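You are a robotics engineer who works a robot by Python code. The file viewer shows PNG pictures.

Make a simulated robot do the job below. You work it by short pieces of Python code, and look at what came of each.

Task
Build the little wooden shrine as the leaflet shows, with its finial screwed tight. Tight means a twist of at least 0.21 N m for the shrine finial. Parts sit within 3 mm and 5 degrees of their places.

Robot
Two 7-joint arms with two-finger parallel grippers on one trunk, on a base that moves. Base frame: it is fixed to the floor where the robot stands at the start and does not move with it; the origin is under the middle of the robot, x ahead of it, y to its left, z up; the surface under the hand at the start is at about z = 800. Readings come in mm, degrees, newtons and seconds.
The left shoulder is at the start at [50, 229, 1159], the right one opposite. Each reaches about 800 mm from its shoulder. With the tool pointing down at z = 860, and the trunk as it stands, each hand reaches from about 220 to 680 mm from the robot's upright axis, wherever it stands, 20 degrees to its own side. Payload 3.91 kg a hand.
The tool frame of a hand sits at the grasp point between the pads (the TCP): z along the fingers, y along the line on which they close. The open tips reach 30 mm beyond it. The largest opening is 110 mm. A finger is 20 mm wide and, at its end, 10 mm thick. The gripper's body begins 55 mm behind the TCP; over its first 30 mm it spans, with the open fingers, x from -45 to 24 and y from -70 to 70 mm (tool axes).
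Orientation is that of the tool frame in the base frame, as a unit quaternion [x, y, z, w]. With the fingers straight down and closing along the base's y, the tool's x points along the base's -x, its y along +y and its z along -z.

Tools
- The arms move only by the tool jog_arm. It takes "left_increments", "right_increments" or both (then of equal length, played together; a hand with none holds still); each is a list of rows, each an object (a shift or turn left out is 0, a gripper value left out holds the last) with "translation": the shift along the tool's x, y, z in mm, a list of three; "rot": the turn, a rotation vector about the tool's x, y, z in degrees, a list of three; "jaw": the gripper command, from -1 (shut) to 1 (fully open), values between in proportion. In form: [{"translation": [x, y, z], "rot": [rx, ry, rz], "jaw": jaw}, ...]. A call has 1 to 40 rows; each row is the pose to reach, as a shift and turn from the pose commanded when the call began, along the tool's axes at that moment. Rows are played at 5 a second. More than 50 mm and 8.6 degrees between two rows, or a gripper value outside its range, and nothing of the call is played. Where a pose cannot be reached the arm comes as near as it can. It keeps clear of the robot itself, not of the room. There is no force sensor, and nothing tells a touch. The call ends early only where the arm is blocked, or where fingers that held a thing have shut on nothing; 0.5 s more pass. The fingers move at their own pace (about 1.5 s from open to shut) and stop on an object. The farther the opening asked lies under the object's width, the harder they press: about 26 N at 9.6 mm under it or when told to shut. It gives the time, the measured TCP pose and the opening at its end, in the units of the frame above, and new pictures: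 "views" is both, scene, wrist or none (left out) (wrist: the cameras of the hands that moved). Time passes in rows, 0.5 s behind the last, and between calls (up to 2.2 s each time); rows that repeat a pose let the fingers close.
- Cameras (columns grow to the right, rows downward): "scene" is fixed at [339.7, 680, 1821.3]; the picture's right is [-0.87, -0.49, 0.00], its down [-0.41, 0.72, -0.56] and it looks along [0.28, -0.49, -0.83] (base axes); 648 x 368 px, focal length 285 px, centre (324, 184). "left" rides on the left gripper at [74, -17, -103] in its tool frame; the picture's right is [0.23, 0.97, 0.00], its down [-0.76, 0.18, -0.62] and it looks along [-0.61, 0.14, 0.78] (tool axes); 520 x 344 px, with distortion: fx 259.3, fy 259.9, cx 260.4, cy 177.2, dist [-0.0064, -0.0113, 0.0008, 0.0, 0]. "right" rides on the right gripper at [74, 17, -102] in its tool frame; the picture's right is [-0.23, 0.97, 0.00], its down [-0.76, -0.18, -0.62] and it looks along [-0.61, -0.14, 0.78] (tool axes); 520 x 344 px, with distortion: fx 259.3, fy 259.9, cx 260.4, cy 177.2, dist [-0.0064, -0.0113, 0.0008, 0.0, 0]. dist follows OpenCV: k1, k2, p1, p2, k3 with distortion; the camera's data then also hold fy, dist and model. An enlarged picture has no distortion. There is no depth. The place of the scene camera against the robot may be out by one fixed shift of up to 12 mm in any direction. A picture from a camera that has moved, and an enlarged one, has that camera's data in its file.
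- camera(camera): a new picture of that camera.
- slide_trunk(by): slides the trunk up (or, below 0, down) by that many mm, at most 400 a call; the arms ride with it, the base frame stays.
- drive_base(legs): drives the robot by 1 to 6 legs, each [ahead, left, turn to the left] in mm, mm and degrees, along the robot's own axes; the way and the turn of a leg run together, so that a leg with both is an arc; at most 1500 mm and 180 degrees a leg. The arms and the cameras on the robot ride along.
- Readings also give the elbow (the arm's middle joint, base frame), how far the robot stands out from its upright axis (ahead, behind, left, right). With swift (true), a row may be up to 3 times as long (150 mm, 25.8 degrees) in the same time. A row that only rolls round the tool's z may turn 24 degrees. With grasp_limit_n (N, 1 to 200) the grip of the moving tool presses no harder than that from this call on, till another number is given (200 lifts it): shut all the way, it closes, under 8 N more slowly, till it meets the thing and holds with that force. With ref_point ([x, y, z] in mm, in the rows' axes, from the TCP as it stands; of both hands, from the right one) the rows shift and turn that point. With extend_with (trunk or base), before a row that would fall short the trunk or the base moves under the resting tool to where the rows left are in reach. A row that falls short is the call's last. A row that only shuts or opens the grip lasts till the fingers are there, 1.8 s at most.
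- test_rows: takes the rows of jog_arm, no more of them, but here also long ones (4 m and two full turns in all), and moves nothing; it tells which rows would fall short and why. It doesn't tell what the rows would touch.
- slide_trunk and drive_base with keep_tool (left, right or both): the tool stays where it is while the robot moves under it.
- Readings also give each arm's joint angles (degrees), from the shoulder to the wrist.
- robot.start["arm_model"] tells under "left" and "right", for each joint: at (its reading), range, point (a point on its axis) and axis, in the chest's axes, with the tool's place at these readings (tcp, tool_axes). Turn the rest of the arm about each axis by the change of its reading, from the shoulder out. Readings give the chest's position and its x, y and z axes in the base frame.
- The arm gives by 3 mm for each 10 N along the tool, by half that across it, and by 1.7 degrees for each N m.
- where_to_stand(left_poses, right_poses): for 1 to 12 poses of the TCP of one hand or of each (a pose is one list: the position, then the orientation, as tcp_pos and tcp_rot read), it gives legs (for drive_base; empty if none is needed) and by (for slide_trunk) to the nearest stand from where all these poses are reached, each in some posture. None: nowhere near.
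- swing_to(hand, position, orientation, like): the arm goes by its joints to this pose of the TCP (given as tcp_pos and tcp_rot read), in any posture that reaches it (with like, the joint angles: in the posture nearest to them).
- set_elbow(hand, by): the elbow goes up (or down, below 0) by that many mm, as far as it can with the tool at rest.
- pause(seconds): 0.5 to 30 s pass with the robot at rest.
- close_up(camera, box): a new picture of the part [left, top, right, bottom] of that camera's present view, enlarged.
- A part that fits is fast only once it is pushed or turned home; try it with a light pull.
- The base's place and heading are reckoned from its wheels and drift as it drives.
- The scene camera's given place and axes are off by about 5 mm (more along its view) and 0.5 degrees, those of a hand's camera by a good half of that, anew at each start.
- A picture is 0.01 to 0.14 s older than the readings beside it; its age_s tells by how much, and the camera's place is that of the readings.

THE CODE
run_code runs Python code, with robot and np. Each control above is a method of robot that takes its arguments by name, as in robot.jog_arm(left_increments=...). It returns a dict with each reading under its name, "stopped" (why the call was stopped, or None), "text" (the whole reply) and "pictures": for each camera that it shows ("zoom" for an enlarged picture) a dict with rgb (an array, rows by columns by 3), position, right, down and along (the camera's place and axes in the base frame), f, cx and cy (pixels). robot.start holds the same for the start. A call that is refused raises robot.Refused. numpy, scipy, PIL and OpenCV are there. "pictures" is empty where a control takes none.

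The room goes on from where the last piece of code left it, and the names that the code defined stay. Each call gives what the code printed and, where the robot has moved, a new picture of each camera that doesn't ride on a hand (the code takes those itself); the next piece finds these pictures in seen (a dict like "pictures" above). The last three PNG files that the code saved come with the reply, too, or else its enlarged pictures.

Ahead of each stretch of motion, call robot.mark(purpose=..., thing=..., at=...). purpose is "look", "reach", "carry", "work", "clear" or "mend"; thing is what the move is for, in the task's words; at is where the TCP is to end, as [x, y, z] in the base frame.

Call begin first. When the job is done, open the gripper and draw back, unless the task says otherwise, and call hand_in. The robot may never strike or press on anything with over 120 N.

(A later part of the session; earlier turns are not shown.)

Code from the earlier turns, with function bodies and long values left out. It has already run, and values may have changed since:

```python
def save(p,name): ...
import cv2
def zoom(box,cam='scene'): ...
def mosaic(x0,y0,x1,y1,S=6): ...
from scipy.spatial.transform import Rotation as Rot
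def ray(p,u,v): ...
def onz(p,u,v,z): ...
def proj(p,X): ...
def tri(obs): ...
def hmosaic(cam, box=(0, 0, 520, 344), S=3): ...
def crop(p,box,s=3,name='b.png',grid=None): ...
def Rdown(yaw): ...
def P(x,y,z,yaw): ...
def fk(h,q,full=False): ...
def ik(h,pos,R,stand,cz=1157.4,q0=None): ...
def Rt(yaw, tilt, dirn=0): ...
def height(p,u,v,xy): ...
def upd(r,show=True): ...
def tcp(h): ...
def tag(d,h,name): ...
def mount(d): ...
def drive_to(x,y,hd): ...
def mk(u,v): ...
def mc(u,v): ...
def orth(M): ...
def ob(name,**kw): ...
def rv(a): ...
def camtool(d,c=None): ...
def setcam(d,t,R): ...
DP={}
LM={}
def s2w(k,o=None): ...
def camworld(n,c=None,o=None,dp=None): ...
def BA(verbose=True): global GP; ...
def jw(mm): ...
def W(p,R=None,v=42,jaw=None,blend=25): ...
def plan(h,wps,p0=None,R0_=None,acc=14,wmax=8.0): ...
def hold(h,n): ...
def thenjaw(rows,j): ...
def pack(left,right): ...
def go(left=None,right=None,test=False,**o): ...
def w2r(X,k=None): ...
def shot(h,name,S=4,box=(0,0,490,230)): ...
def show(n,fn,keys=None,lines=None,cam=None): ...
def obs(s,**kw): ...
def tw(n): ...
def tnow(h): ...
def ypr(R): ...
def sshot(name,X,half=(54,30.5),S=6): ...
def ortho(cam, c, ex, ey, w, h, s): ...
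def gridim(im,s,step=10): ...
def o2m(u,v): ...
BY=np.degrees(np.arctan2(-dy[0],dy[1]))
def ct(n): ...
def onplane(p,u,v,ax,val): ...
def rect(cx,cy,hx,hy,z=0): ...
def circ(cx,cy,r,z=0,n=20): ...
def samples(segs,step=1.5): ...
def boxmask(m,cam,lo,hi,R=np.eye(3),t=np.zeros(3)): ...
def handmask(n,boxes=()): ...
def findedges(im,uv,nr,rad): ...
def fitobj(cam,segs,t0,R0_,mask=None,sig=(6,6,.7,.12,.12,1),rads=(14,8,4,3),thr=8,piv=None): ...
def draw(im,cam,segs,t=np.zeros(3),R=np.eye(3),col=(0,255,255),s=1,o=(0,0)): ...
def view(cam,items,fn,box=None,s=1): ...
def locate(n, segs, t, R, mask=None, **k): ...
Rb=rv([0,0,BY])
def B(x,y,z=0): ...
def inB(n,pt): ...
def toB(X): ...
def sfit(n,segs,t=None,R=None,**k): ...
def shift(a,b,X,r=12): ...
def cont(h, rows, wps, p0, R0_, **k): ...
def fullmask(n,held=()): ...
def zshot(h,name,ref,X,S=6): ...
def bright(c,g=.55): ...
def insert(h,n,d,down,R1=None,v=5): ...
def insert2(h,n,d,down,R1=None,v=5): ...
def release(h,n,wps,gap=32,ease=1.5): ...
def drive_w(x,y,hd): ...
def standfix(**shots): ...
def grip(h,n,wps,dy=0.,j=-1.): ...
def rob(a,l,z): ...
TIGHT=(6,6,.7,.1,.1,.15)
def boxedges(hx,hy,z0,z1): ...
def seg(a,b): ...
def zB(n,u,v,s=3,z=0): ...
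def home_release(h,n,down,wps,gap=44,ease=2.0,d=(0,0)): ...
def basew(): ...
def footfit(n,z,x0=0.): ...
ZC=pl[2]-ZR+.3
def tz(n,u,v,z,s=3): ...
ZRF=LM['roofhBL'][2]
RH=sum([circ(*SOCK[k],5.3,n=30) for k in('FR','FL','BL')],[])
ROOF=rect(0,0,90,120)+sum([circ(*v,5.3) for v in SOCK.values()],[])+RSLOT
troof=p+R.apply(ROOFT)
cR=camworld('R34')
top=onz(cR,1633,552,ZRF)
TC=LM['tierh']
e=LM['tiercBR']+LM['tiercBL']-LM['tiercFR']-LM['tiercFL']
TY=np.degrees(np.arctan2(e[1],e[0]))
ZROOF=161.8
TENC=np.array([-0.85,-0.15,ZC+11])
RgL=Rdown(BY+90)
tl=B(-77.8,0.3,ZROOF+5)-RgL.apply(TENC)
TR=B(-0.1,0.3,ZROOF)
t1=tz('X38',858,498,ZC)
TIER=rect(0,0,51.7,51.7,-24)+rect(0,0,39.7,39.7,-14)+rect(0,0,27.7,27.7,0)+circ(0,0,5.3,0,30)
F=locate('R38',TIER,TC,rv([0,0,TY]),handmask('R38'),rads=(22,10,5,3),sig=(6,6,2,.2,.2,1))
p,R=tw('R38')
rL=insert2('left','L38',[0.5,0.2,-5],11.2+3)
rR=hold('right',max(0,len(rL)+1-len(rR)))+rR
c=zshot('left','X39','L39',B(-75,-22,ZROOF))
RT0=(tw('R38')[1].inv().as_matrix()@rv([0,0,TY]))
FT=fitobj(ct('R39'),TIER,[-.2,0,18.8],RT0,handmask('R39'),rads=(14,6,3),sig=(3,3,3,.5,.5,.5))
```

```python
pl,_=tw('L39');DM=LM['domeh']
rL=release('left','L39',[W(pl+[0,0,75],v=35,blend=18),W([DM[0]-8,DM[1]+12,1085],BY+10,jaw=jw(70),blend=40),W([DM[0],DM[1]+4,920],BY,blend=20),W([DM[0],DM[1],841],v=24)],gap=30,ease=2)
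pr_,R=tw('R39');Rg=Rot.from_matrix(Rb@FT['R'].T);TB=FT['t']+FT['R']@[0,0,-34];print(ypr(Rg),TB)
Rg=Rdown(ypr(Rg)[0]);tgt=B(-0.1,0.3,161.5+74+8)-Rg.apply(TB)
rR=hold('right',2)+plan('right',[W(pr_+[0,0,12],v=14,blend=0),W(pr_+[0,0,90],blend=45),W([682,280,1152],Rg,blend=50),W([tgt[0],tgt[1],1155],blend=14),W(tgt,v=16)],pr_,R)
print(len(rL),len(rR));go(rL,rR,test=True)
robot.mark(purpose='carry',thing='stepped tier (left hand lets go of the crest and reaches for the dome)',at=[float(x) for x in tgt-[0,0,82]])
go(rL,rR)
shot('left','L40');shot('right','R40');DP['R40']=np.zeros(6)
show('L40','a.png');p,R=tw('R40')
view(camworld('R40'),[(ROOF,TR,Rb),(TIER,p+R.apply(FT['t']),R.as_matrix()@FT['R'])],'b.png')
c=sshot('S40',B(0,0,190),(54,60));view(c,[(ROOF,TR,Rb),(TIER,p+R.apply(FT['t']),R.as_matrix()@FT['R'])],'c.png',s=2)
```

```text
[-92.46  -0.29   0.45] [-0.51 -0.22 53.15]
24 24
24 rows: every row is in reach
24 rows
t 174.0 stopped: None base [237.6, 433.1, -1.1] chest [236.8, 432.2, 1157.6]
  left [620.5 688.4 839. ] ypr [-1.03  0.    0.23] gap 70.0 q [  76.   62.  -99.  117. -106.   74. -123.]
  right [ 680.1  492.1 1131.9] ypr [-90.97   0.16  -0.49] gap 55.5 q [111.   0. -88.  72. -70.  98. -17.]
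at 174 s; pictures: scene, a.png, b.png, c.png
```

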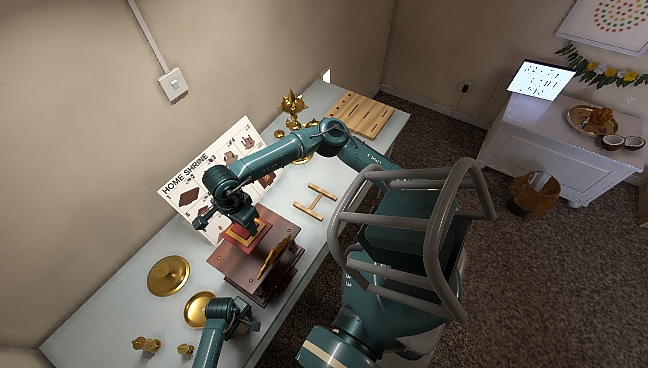

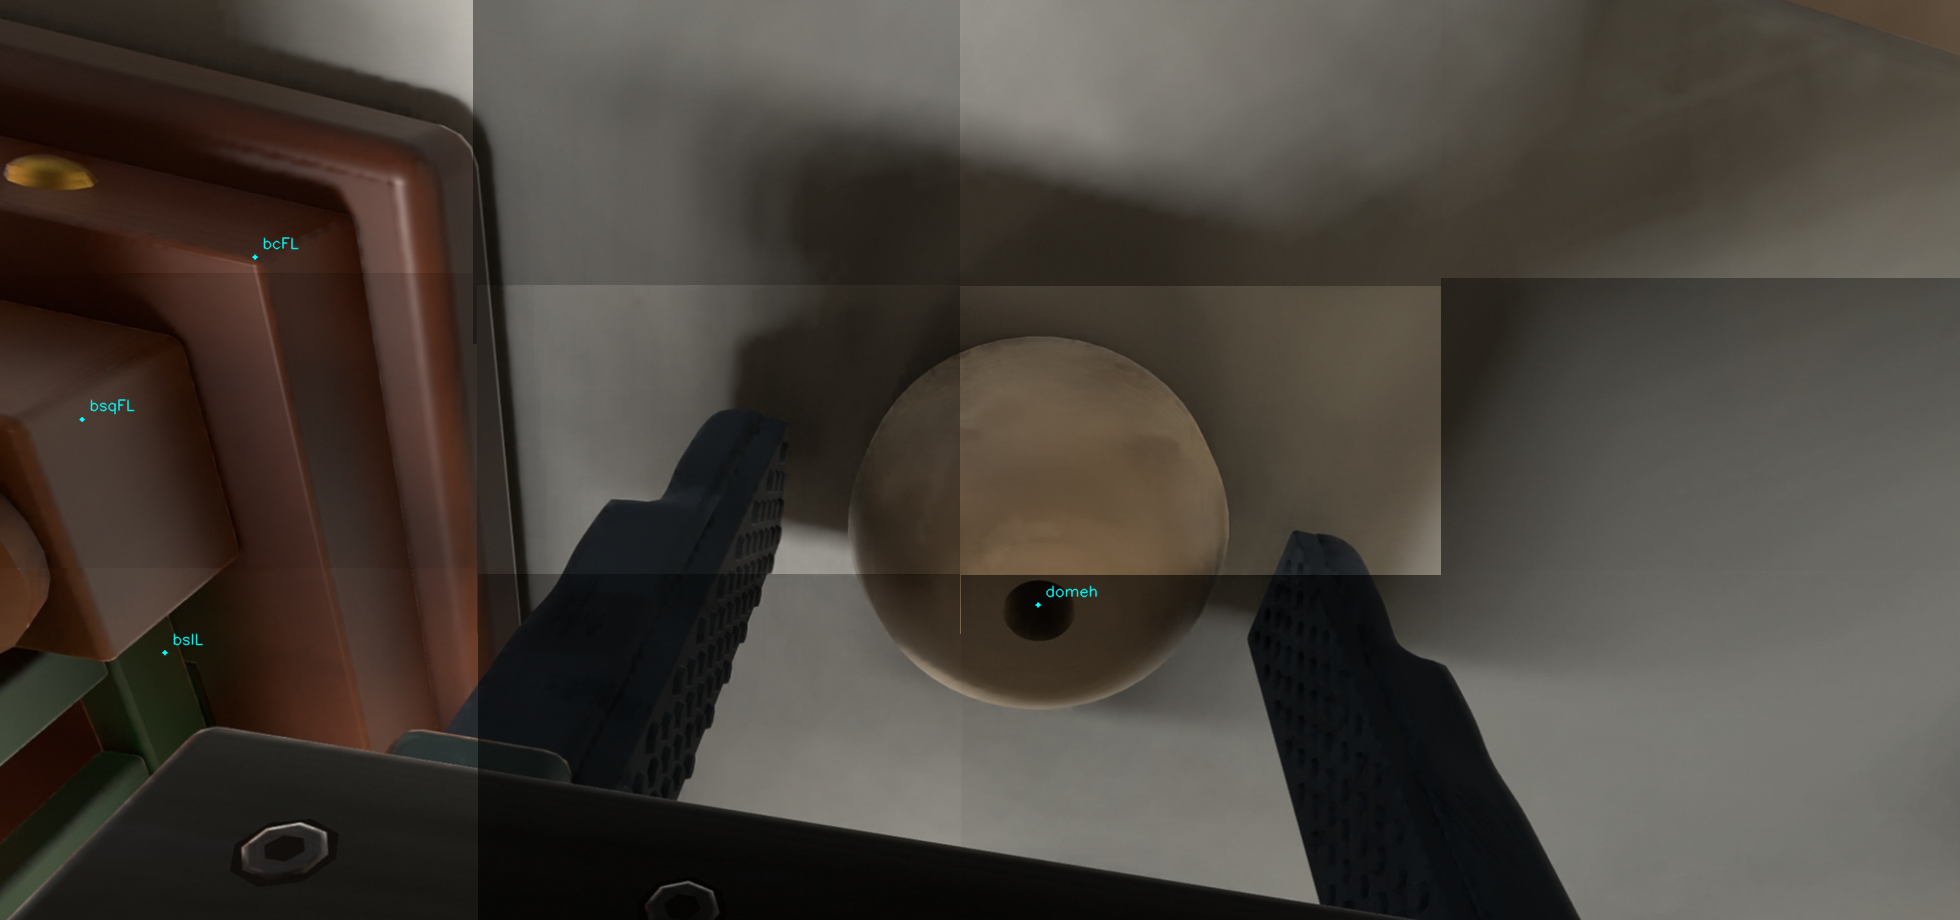

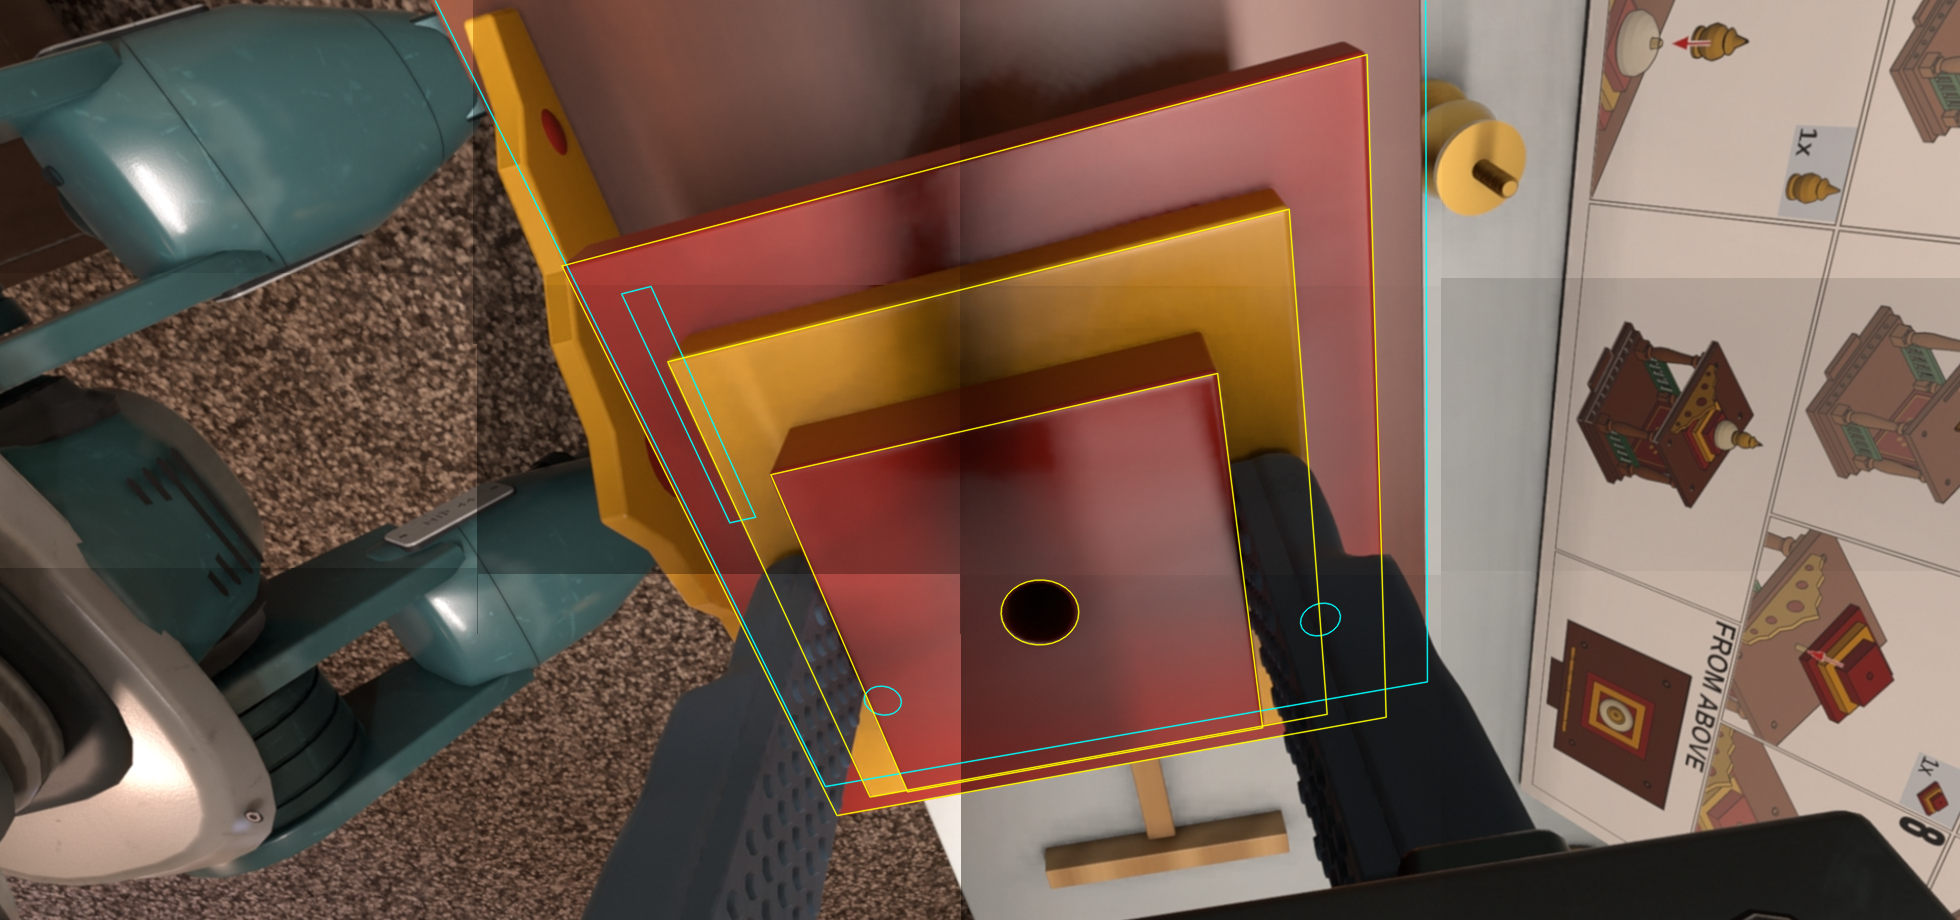

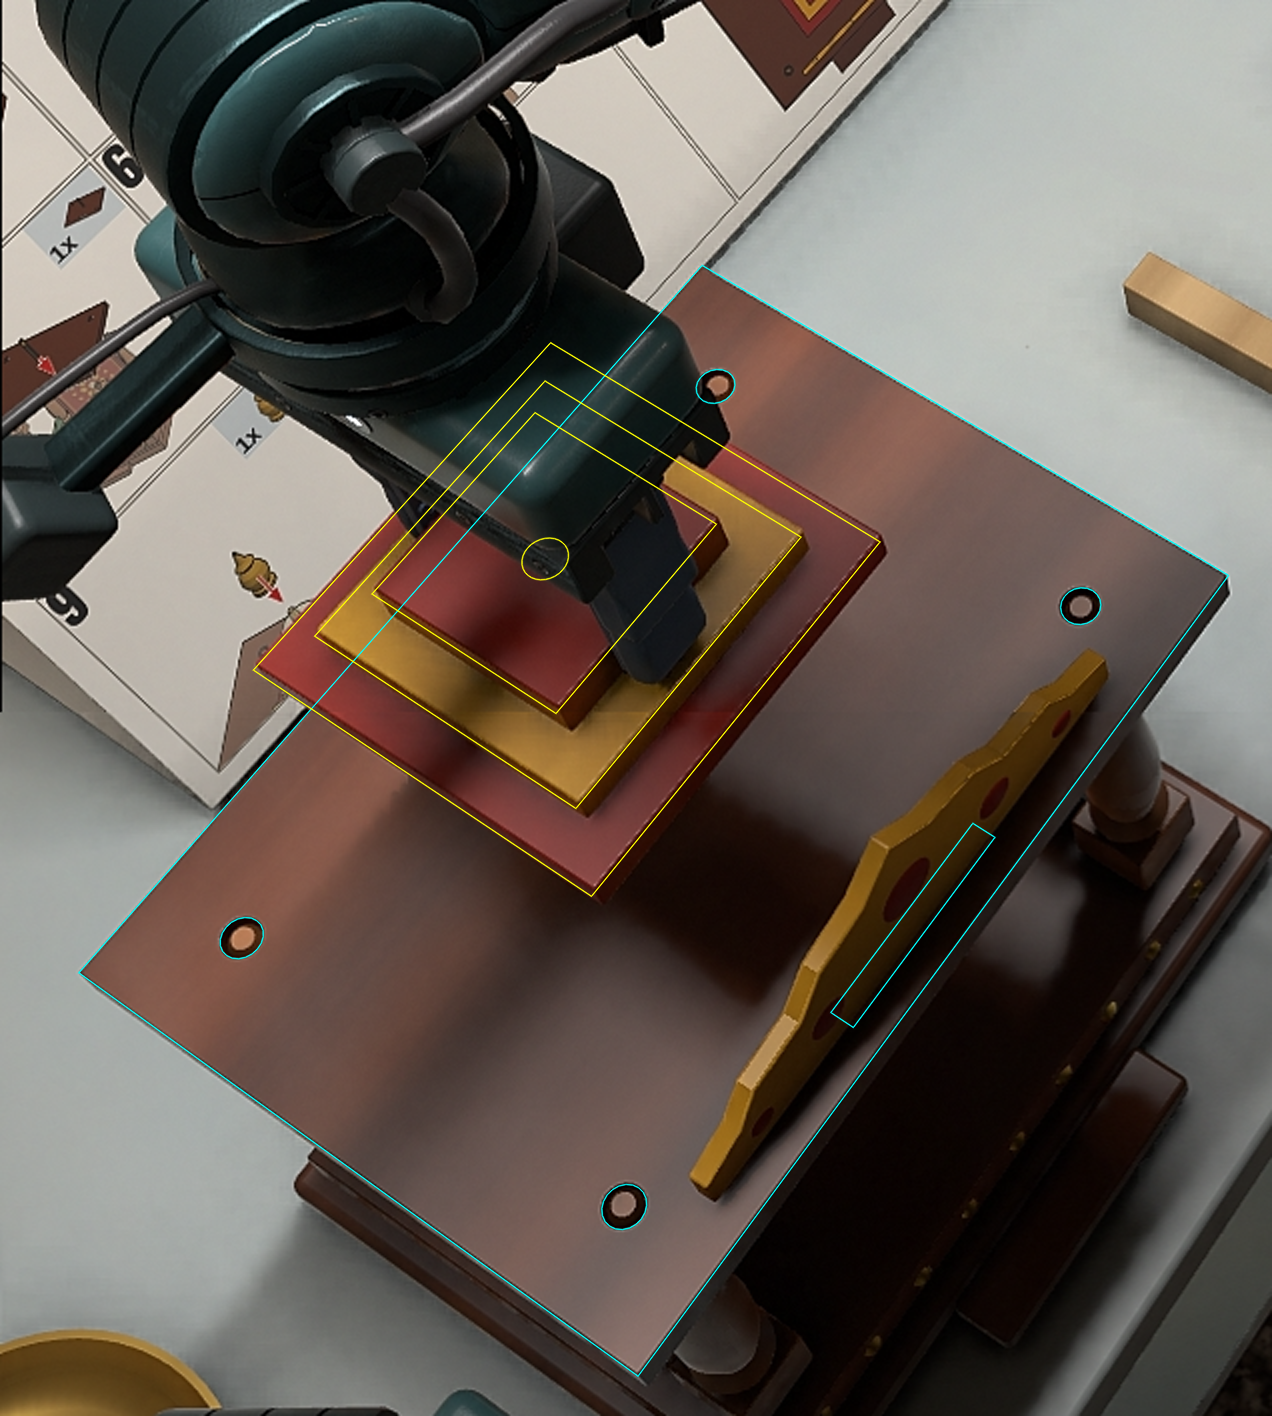

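```python
F=fitobj(c,RH+circ(62,-92,5.3,n=30)+seg([88,-120,0],[-88,-120,0]),TR,Rb,rads=(2,2),sig=(2,2,.001,.001,.001,.3));TR=F['t'];RRF=F['R'];print('roof',toB(TR))
TV=seg([51.7,50,-24],[51.7,10,-24])+seg([-50,-51.7,-24],[-12,-51.7,-24])+seg([39.7,38,-14],[39.7,12,-14])+seg([-38,-39.7,-14],[-8,-39.7,-14])+seg([27.7,26,0],[27.7,10,0])+seg([-26,-27.7,0],[-14,-27.7,0])
for dz in(-1.5,0,1.5):
    DP['R40']=np.array([0,0,dz,0,0,0.]);p,R=tw('R40');t0=p+R.apply(FT['t'])
    F1=fitobj(c,TV,t0,R.as_matrix()@FT['R'],rads=(5,3,2),sig=(4,4,.001,.001,.001,.1))
    F2=fitobj(camworld('R40'),seg([90,-50,0],[90,55,0]),TR,RRF,None,rads=(10,4,2),sig=(4,.001,.001,.001,.001,.1))
    print(dz,'scene',toB(F1['t']),'hand x',toB(t0)[0]-F2['x'][0])
print('rod',toB(tri([(camworld('L38'),243,630),(camworld('L39'),141,737)])[0]))
```

```text
fit n 173 med|e| 0.16 inl 0.99 x [ 0.13  0.08 -0.    0.    0.    0.03]
roof [  0.03   0.39 161.8 ]
 fit n 106 med|e| 0.2 inl 1.0 x [ 1.52 -2.26  0.   -0.   -0.    0.  ]
 fit n 31 med|e| 0.28 inl 0.84 x [-1.27  0.   -0.   -0.    0.    0.04]
-1.5 scene [  8.46  -1.17 275.26] hand x 8.105472717744995
 fit n 106 med|e| 0.2 inl 1.0 x [ 0.69 -1.77  0.   -0.    0.    0.  ]
 fit n 31 med|e| 0.33 inl 0.84 x [-0.88  0.   -0.   -0.    0.    0.04]
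0 scene [  7.61  -0.71 276.76] hand x 7.707375061305311
 fit n 106 med|e| 0.2 inl 1.0 x [-0.14 -1.28  0.   -0.    0.    0.  ]
 fit n 31 med|e| 0.29 inl 0.81 x [-0.46  0.   -0.   -0.    0.    0.04]
1.5 scene [  6.75  -0.27 278.26] hand x 7.293431298125992
rod [ -3.24  -3.37 239.3 ]
at 174 s; pictures: none, as the robot has not moved
```

```python
DP['R40']=np.zeros(6);p,R=tw('R40');DP['R40'][:3]=B(7.8,-0.8,276.5)-(p+R.apply(FT['t']));p,R=tw('R40')
R1=Rot.from_euler('ZYX',[BY-90+0.2,-0.1,0.2],degrees=True)*Rdown(0)
p1=TR+[0,0,74+3.5]-R1.apply(TB);print(p,p1)
rR=cont('right',plan('right',[W(p1,R1,v=6)],p,R),[W(p1-[0,0,9.5],v=4)],p,R,acc=2.5)
pl,RL=tw('L40');dh=onz(ct('L40'),1039,610.5,pl[2]-DM[2]);print(dh)
rL=thenjaw(plan('left',[W(pl+RL.apply([dh[0],dh[1],6.3]),v=5,jaw=jw(64))],pl,RL),-1)
rL=hold('left',max(0,len(rR)+1-len(rL)))+rL
robot.mark(purpose='work',thing='stepped tier',at=[692,493,1051])
go(rL,rR)
shot('left','L41');shot('right','R41');DP['R41']=DP['R40'].copy();show('L41','a.png');p,R=tw('R41')
F0=fitobj(ct('R41'),TIER,FT['t'],FT['R'],handmask('R41'),rads=(6,3),sig=(3,3,3,.5,.5,.5))
c=sshot('S41',B(0,0,190),(54,60));t0=p+R.apply(FT['t']);F1=fitobj(c,TV,t0,R.as_matrix()@FT['R'],rads=(5,3,2),sig=(4,4,.001,.001,.001,.1));print(toB(t0),toB(F1['t']))
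view(camworld('R41'),[(ROOF,TR,Rb)],'b.png')
```

```text
[ 699.36  492.46 1131.64] [ 691.62  494.01 1128.44]
[0.96 0.47 9.49]
7 rows
t 176.6 stopped: None base [237.6, 433.1, -1.1] chest [236.8, 432.2, 1157.6]
  left [618.1 688.6 830.5] ypr [-0.92  0.12  0.23] gap 51.5 q [  75.   62.  -99.  116. -107.   73. -122.]
  right [ 674.   493.1 1121.1] ypr [-91.05   0.     0.16] gap 55.5 q [111.   1. -89.  75. -71.  97. -15.]
 fit n 291 med|e| 0.46 inl 0.82 x [-0.1  -0.03  0.11 -0.04 -0.05 -0.03]
 fit n 106 med|e| 0.33 inl 0.96 x [-1.5   0.75 -0.   -0.    0.    0.01]
[  1.85   0.01 265.7 ] [  0.31   0.7  265.7 ]
at 177 s; pictures: scene, a.png, b.png
```

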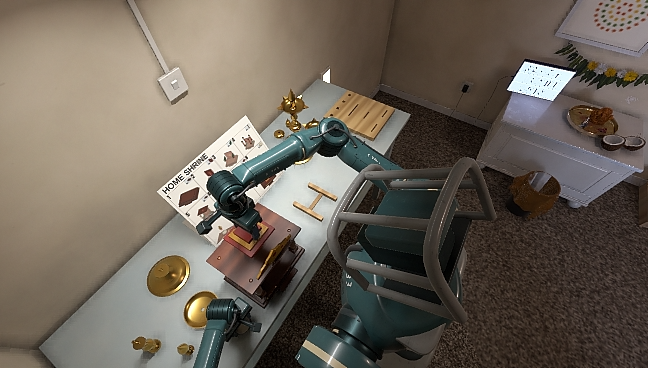

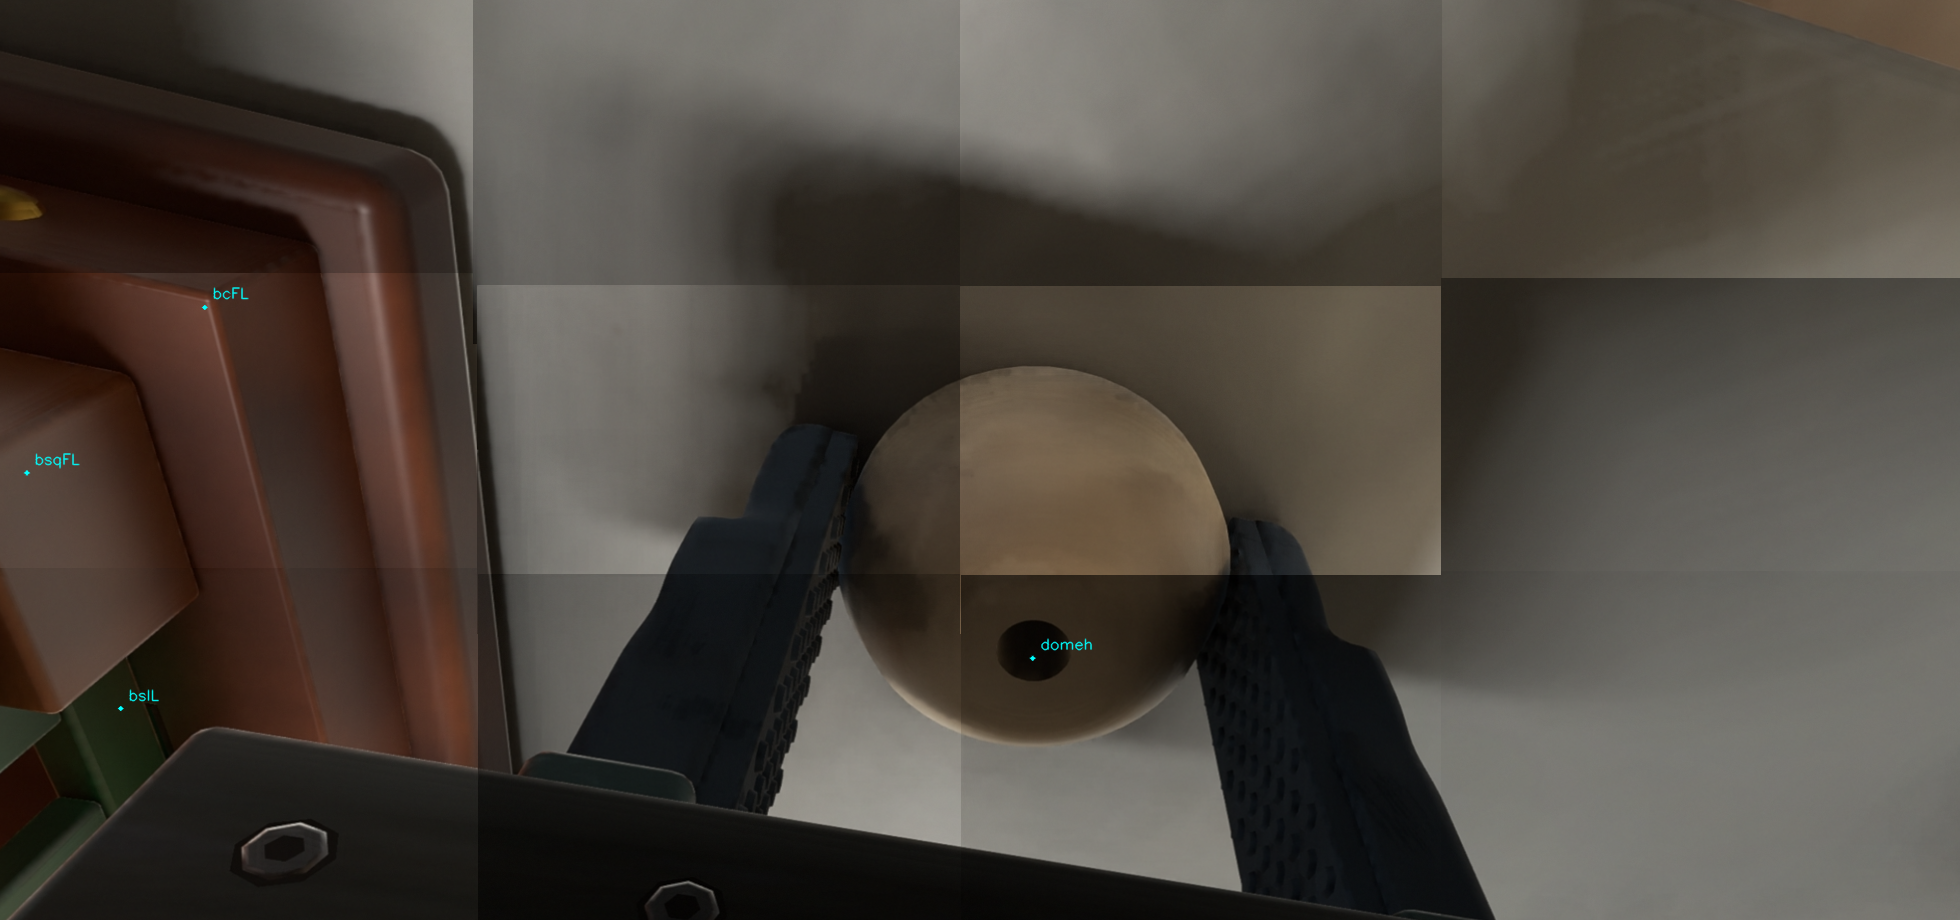

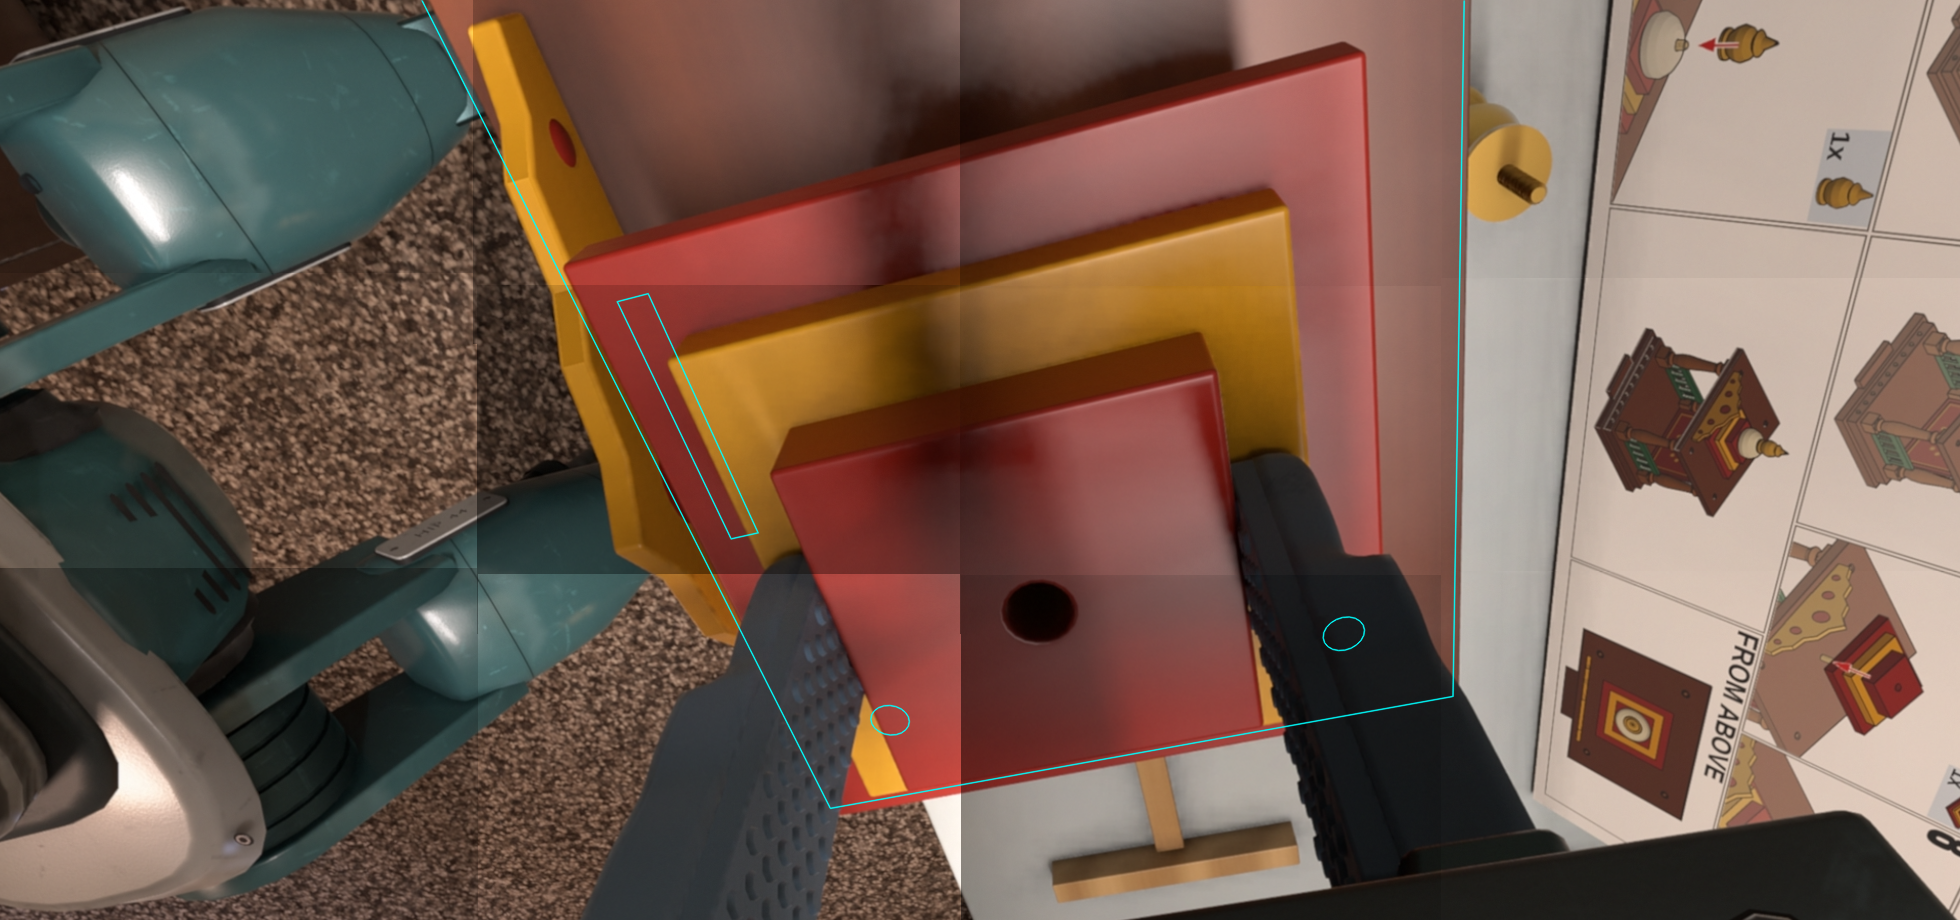

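```python
DP['R41'][:3]+=Rb@[-1.0,0.5,-1.0]
p,R=tw('R41');d=Rb@[-0.6,0,0]
rR=plan('right',[W(p+d+[0,0,-8],v=6,blend=0),W(p+d+[0,0,-60],v=14,blend=0),W(p+d+[0,0,-72],v=5)],p,R,acc=6)
robot.mark(purpose='work',thing='stepped tier',at=[692,493,1051])
pl,RL=tw('L41')
rL=plan('left',[W(pl+[0,0,10],v=14,blend=0),W(pl+[0,5,80],blend=20),W([pl[0],pl[1]+5,1085])],pl,RL)
go(rL,rR)
shot('left','L42');shot('right','R42');DP['R42']=DP['R41'].copy();p,R=tw('R42');print(toB(p+R.apply(FT['t'])))
F0=fitobj(ct('R42'),TIER,FT['t'],FT['R'],handmask('R42'),rads=(6,3),sig=(3,3,3,.5,.5,.5))
view(camworld('R42'),[(ROOF,TR,Rb)],'b.png');view(camworld('L42'),[(ROOF,TR,Rb),(TIER,TR+[0,0,34],Rb)],'a.png')
```

```text
10 rows
t 179.0 stopped: None base [237.6, 433.1, -1.1] chest [236.3, 432.1, 1158.1]
  left [ 617.8  695.2 1085.8] ypr [-1.03  0.12  0.23] gap 51.5 q [ 102.   64.  -81.  118.  -76.  105. -124.]
  right [ 672.9  493.1 1051.3] ypr [-91.13   0.     0.32] gap 55.5 q [105.   2. -94.  80. -75.  89. -12.]
[ -0.18   0.52 194.9 ]
 fit n 268 med|e| 0.51 inl 0.82 x [-0.09 -0.02  0.07 -0.08 -0.15 -0.03]
at 179 s; pictures: scene, b.png, a.png
```

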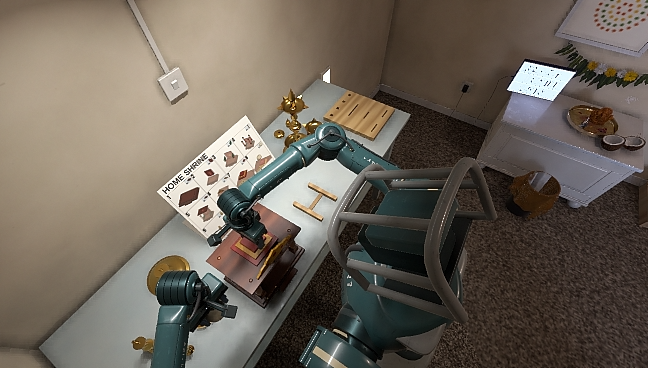

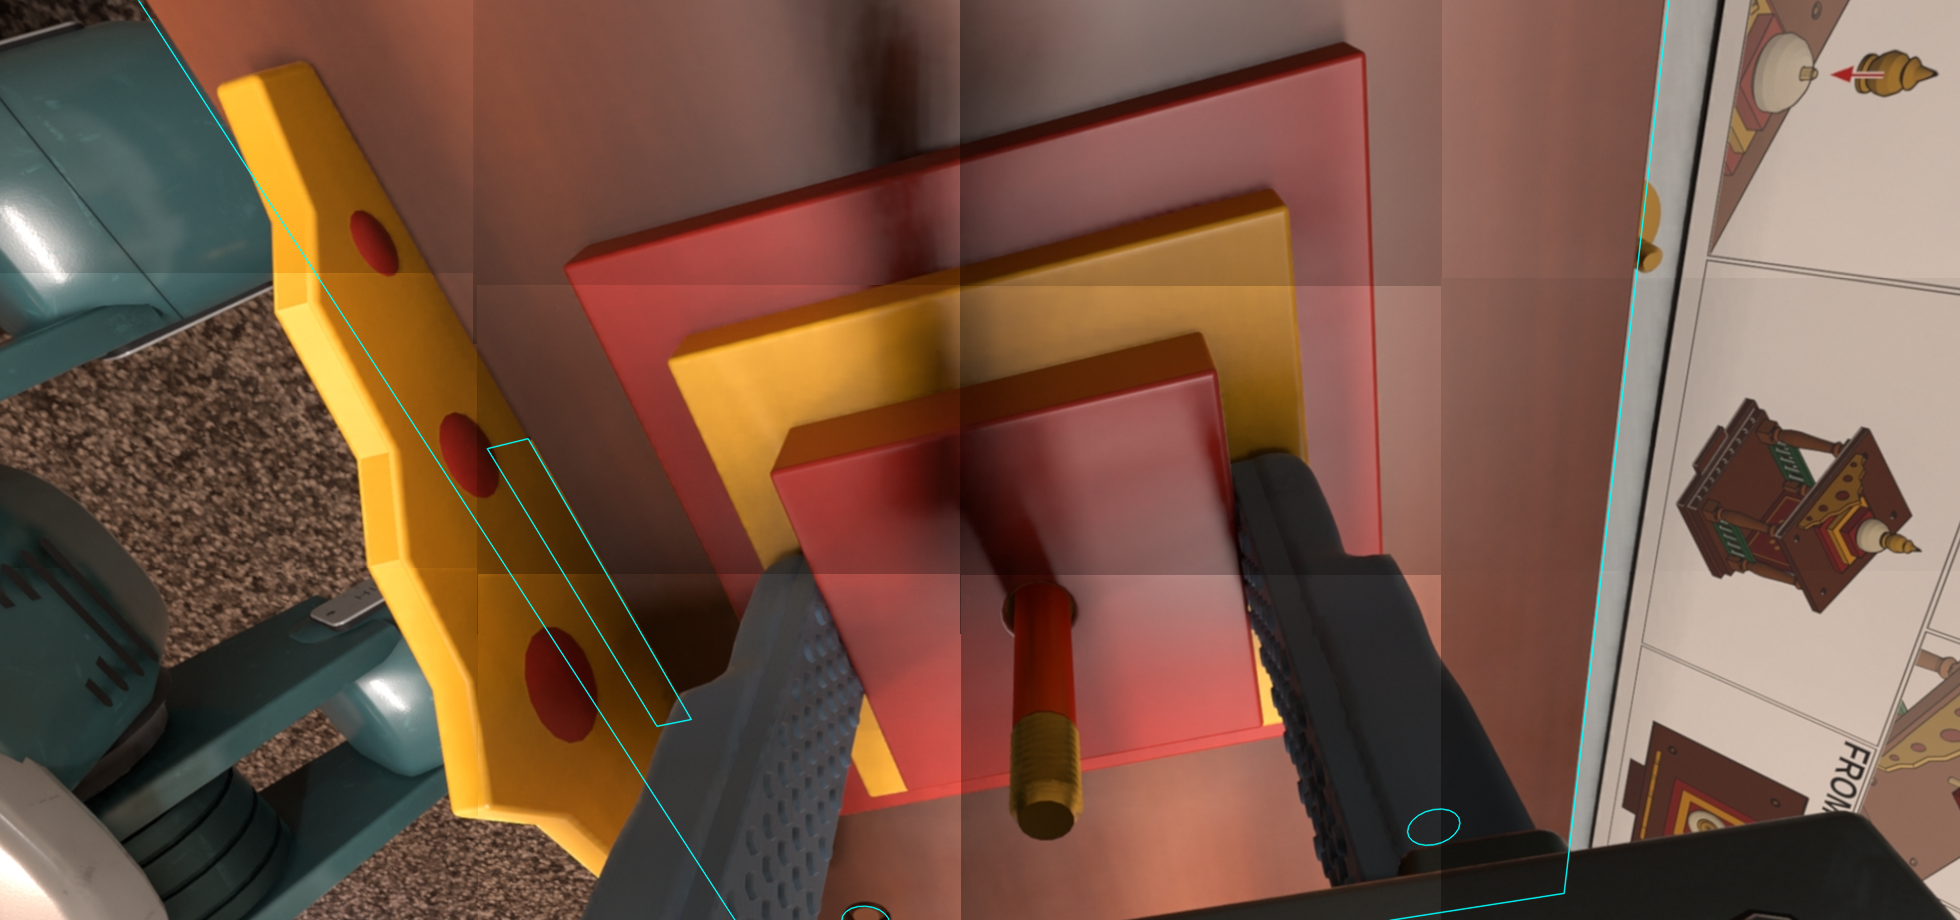

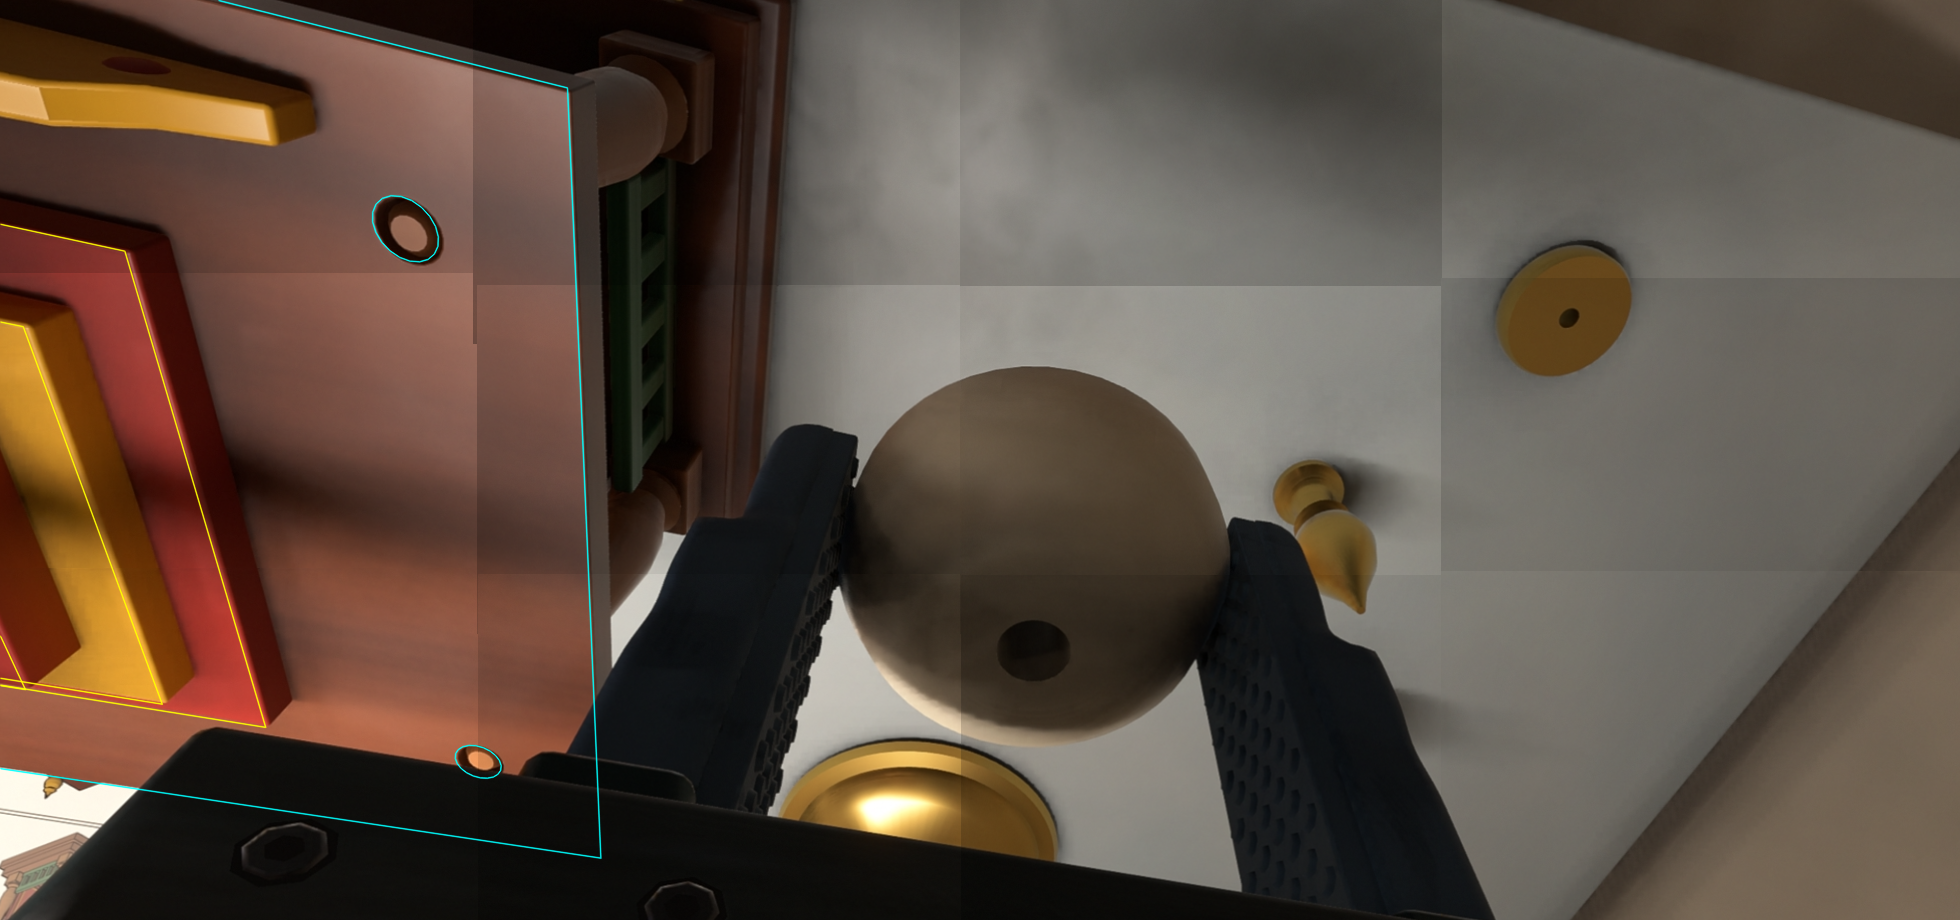

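```python
p,R=tw('R42');R=Rdown(ypr(R)[0])
rR=cont('right',thenjaw([dict(translation=[0.,0,-1.],rot=[0.,0,0],jaw=-1.)],jw(70)),[W(p+[0,0,85],v=35,blend=18),W([660,310,1125],BY-115,blend=50,jaw=jw(55)),W(rob(330,-300,1020),BY-142,jaw=jw(50))],p,R)
locate('L42',ROOF[:4]+circ(-62,92,5.3)+circ(62,92,5.3),TR,RRF,handmask('L42'),rads=(5,3),sig=TIGHT)
ZD=2.7;dh=onz(ct('L42'),1034,651,ZD);print(dh);DB=np.array([dh[0],dh[1],ZD+30.3])
RgL=Rdown(BY);tl=TR+[0,0,74+6]-RgL.apply(DB);pl,RL=tw('L42')
rL=hold('left',9)+plan('left',[W([pl[0]+25,pl[1]-60,1135],RgL,blend=35),W([tl[0],tl[1],1135],blend=14),W(tl,v=16)],pl,RL)
go(rL,rR,test=True)
robot.mark(purpose='carry',thing='dome (right hand lets go of the tier)',at=[float(x) for x in tl-[0,0,46]])
go(rL,rR)
shot('left','L43');DP['L43']=DP['L42'].copy();TT=TR+[0,0,34]
m=handmask('L43');cv2.circle(m,(1034,556),203,1,-1)
F=locate('L43',TIER[:12],TT,Rb,m,rads=(14,8,4,3),sig=(6,6,1.5,.15,.15,.3));view(camworld('L43'),[(ROOF,TR,Rb),(TIER,TT,Rb)],'a.png');print('dome bottom',inB('L43',DB))
c=sshot('S43',B(0,0,190),(54,60));view(c,[(TIER,TT,Rb)],'c.png',s=2)
```

```text
fit n 79 med|e| 0.12 inl 0.85 x [ 0.87  0.01 -0.61  0.04  0.01 -0.05]
 tool [ 641.17  699.2  1086.41] [-2.61  0.1   0.19] DP [-0.89  0.02  0.61 -0.04 -0.01  0.05]
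[-0.73  0.23  2.7 ]
19 rows: every row is in reach
19 rows
t 183.3 stopped: None base [237.6, 433.1, -1.1] chest [237.9, 433.0, 1160.3]
  left [ 671.9  491.5 1109.2] ypr [-0.8  -0.   -0.34] gap 51.5 q [ 108.   25.  -87.   96.  -73.   98. -108.]
  right [ 562.8  126.9 1018.3] ypr [-142.44    0.14    0.29] gap 51.1 q [ 109.   77. -100.  130.  -82.   94.   15.]
 fit n 212 med|e| 0.14 inl 0.87 x [-1.91  0.44 -0.09 -0.1   0.01  0.32]
 tool [ 691.32  493.45 1109.9 ] [-2.71 -0.02 -0.28] DP [ 1.02 -0.51  0.7   0.06 -0.02 -0.27]
dome bottom [  0.53   0.48 240.91]
at 183 s; pictures: scene, a.png, c.png
```

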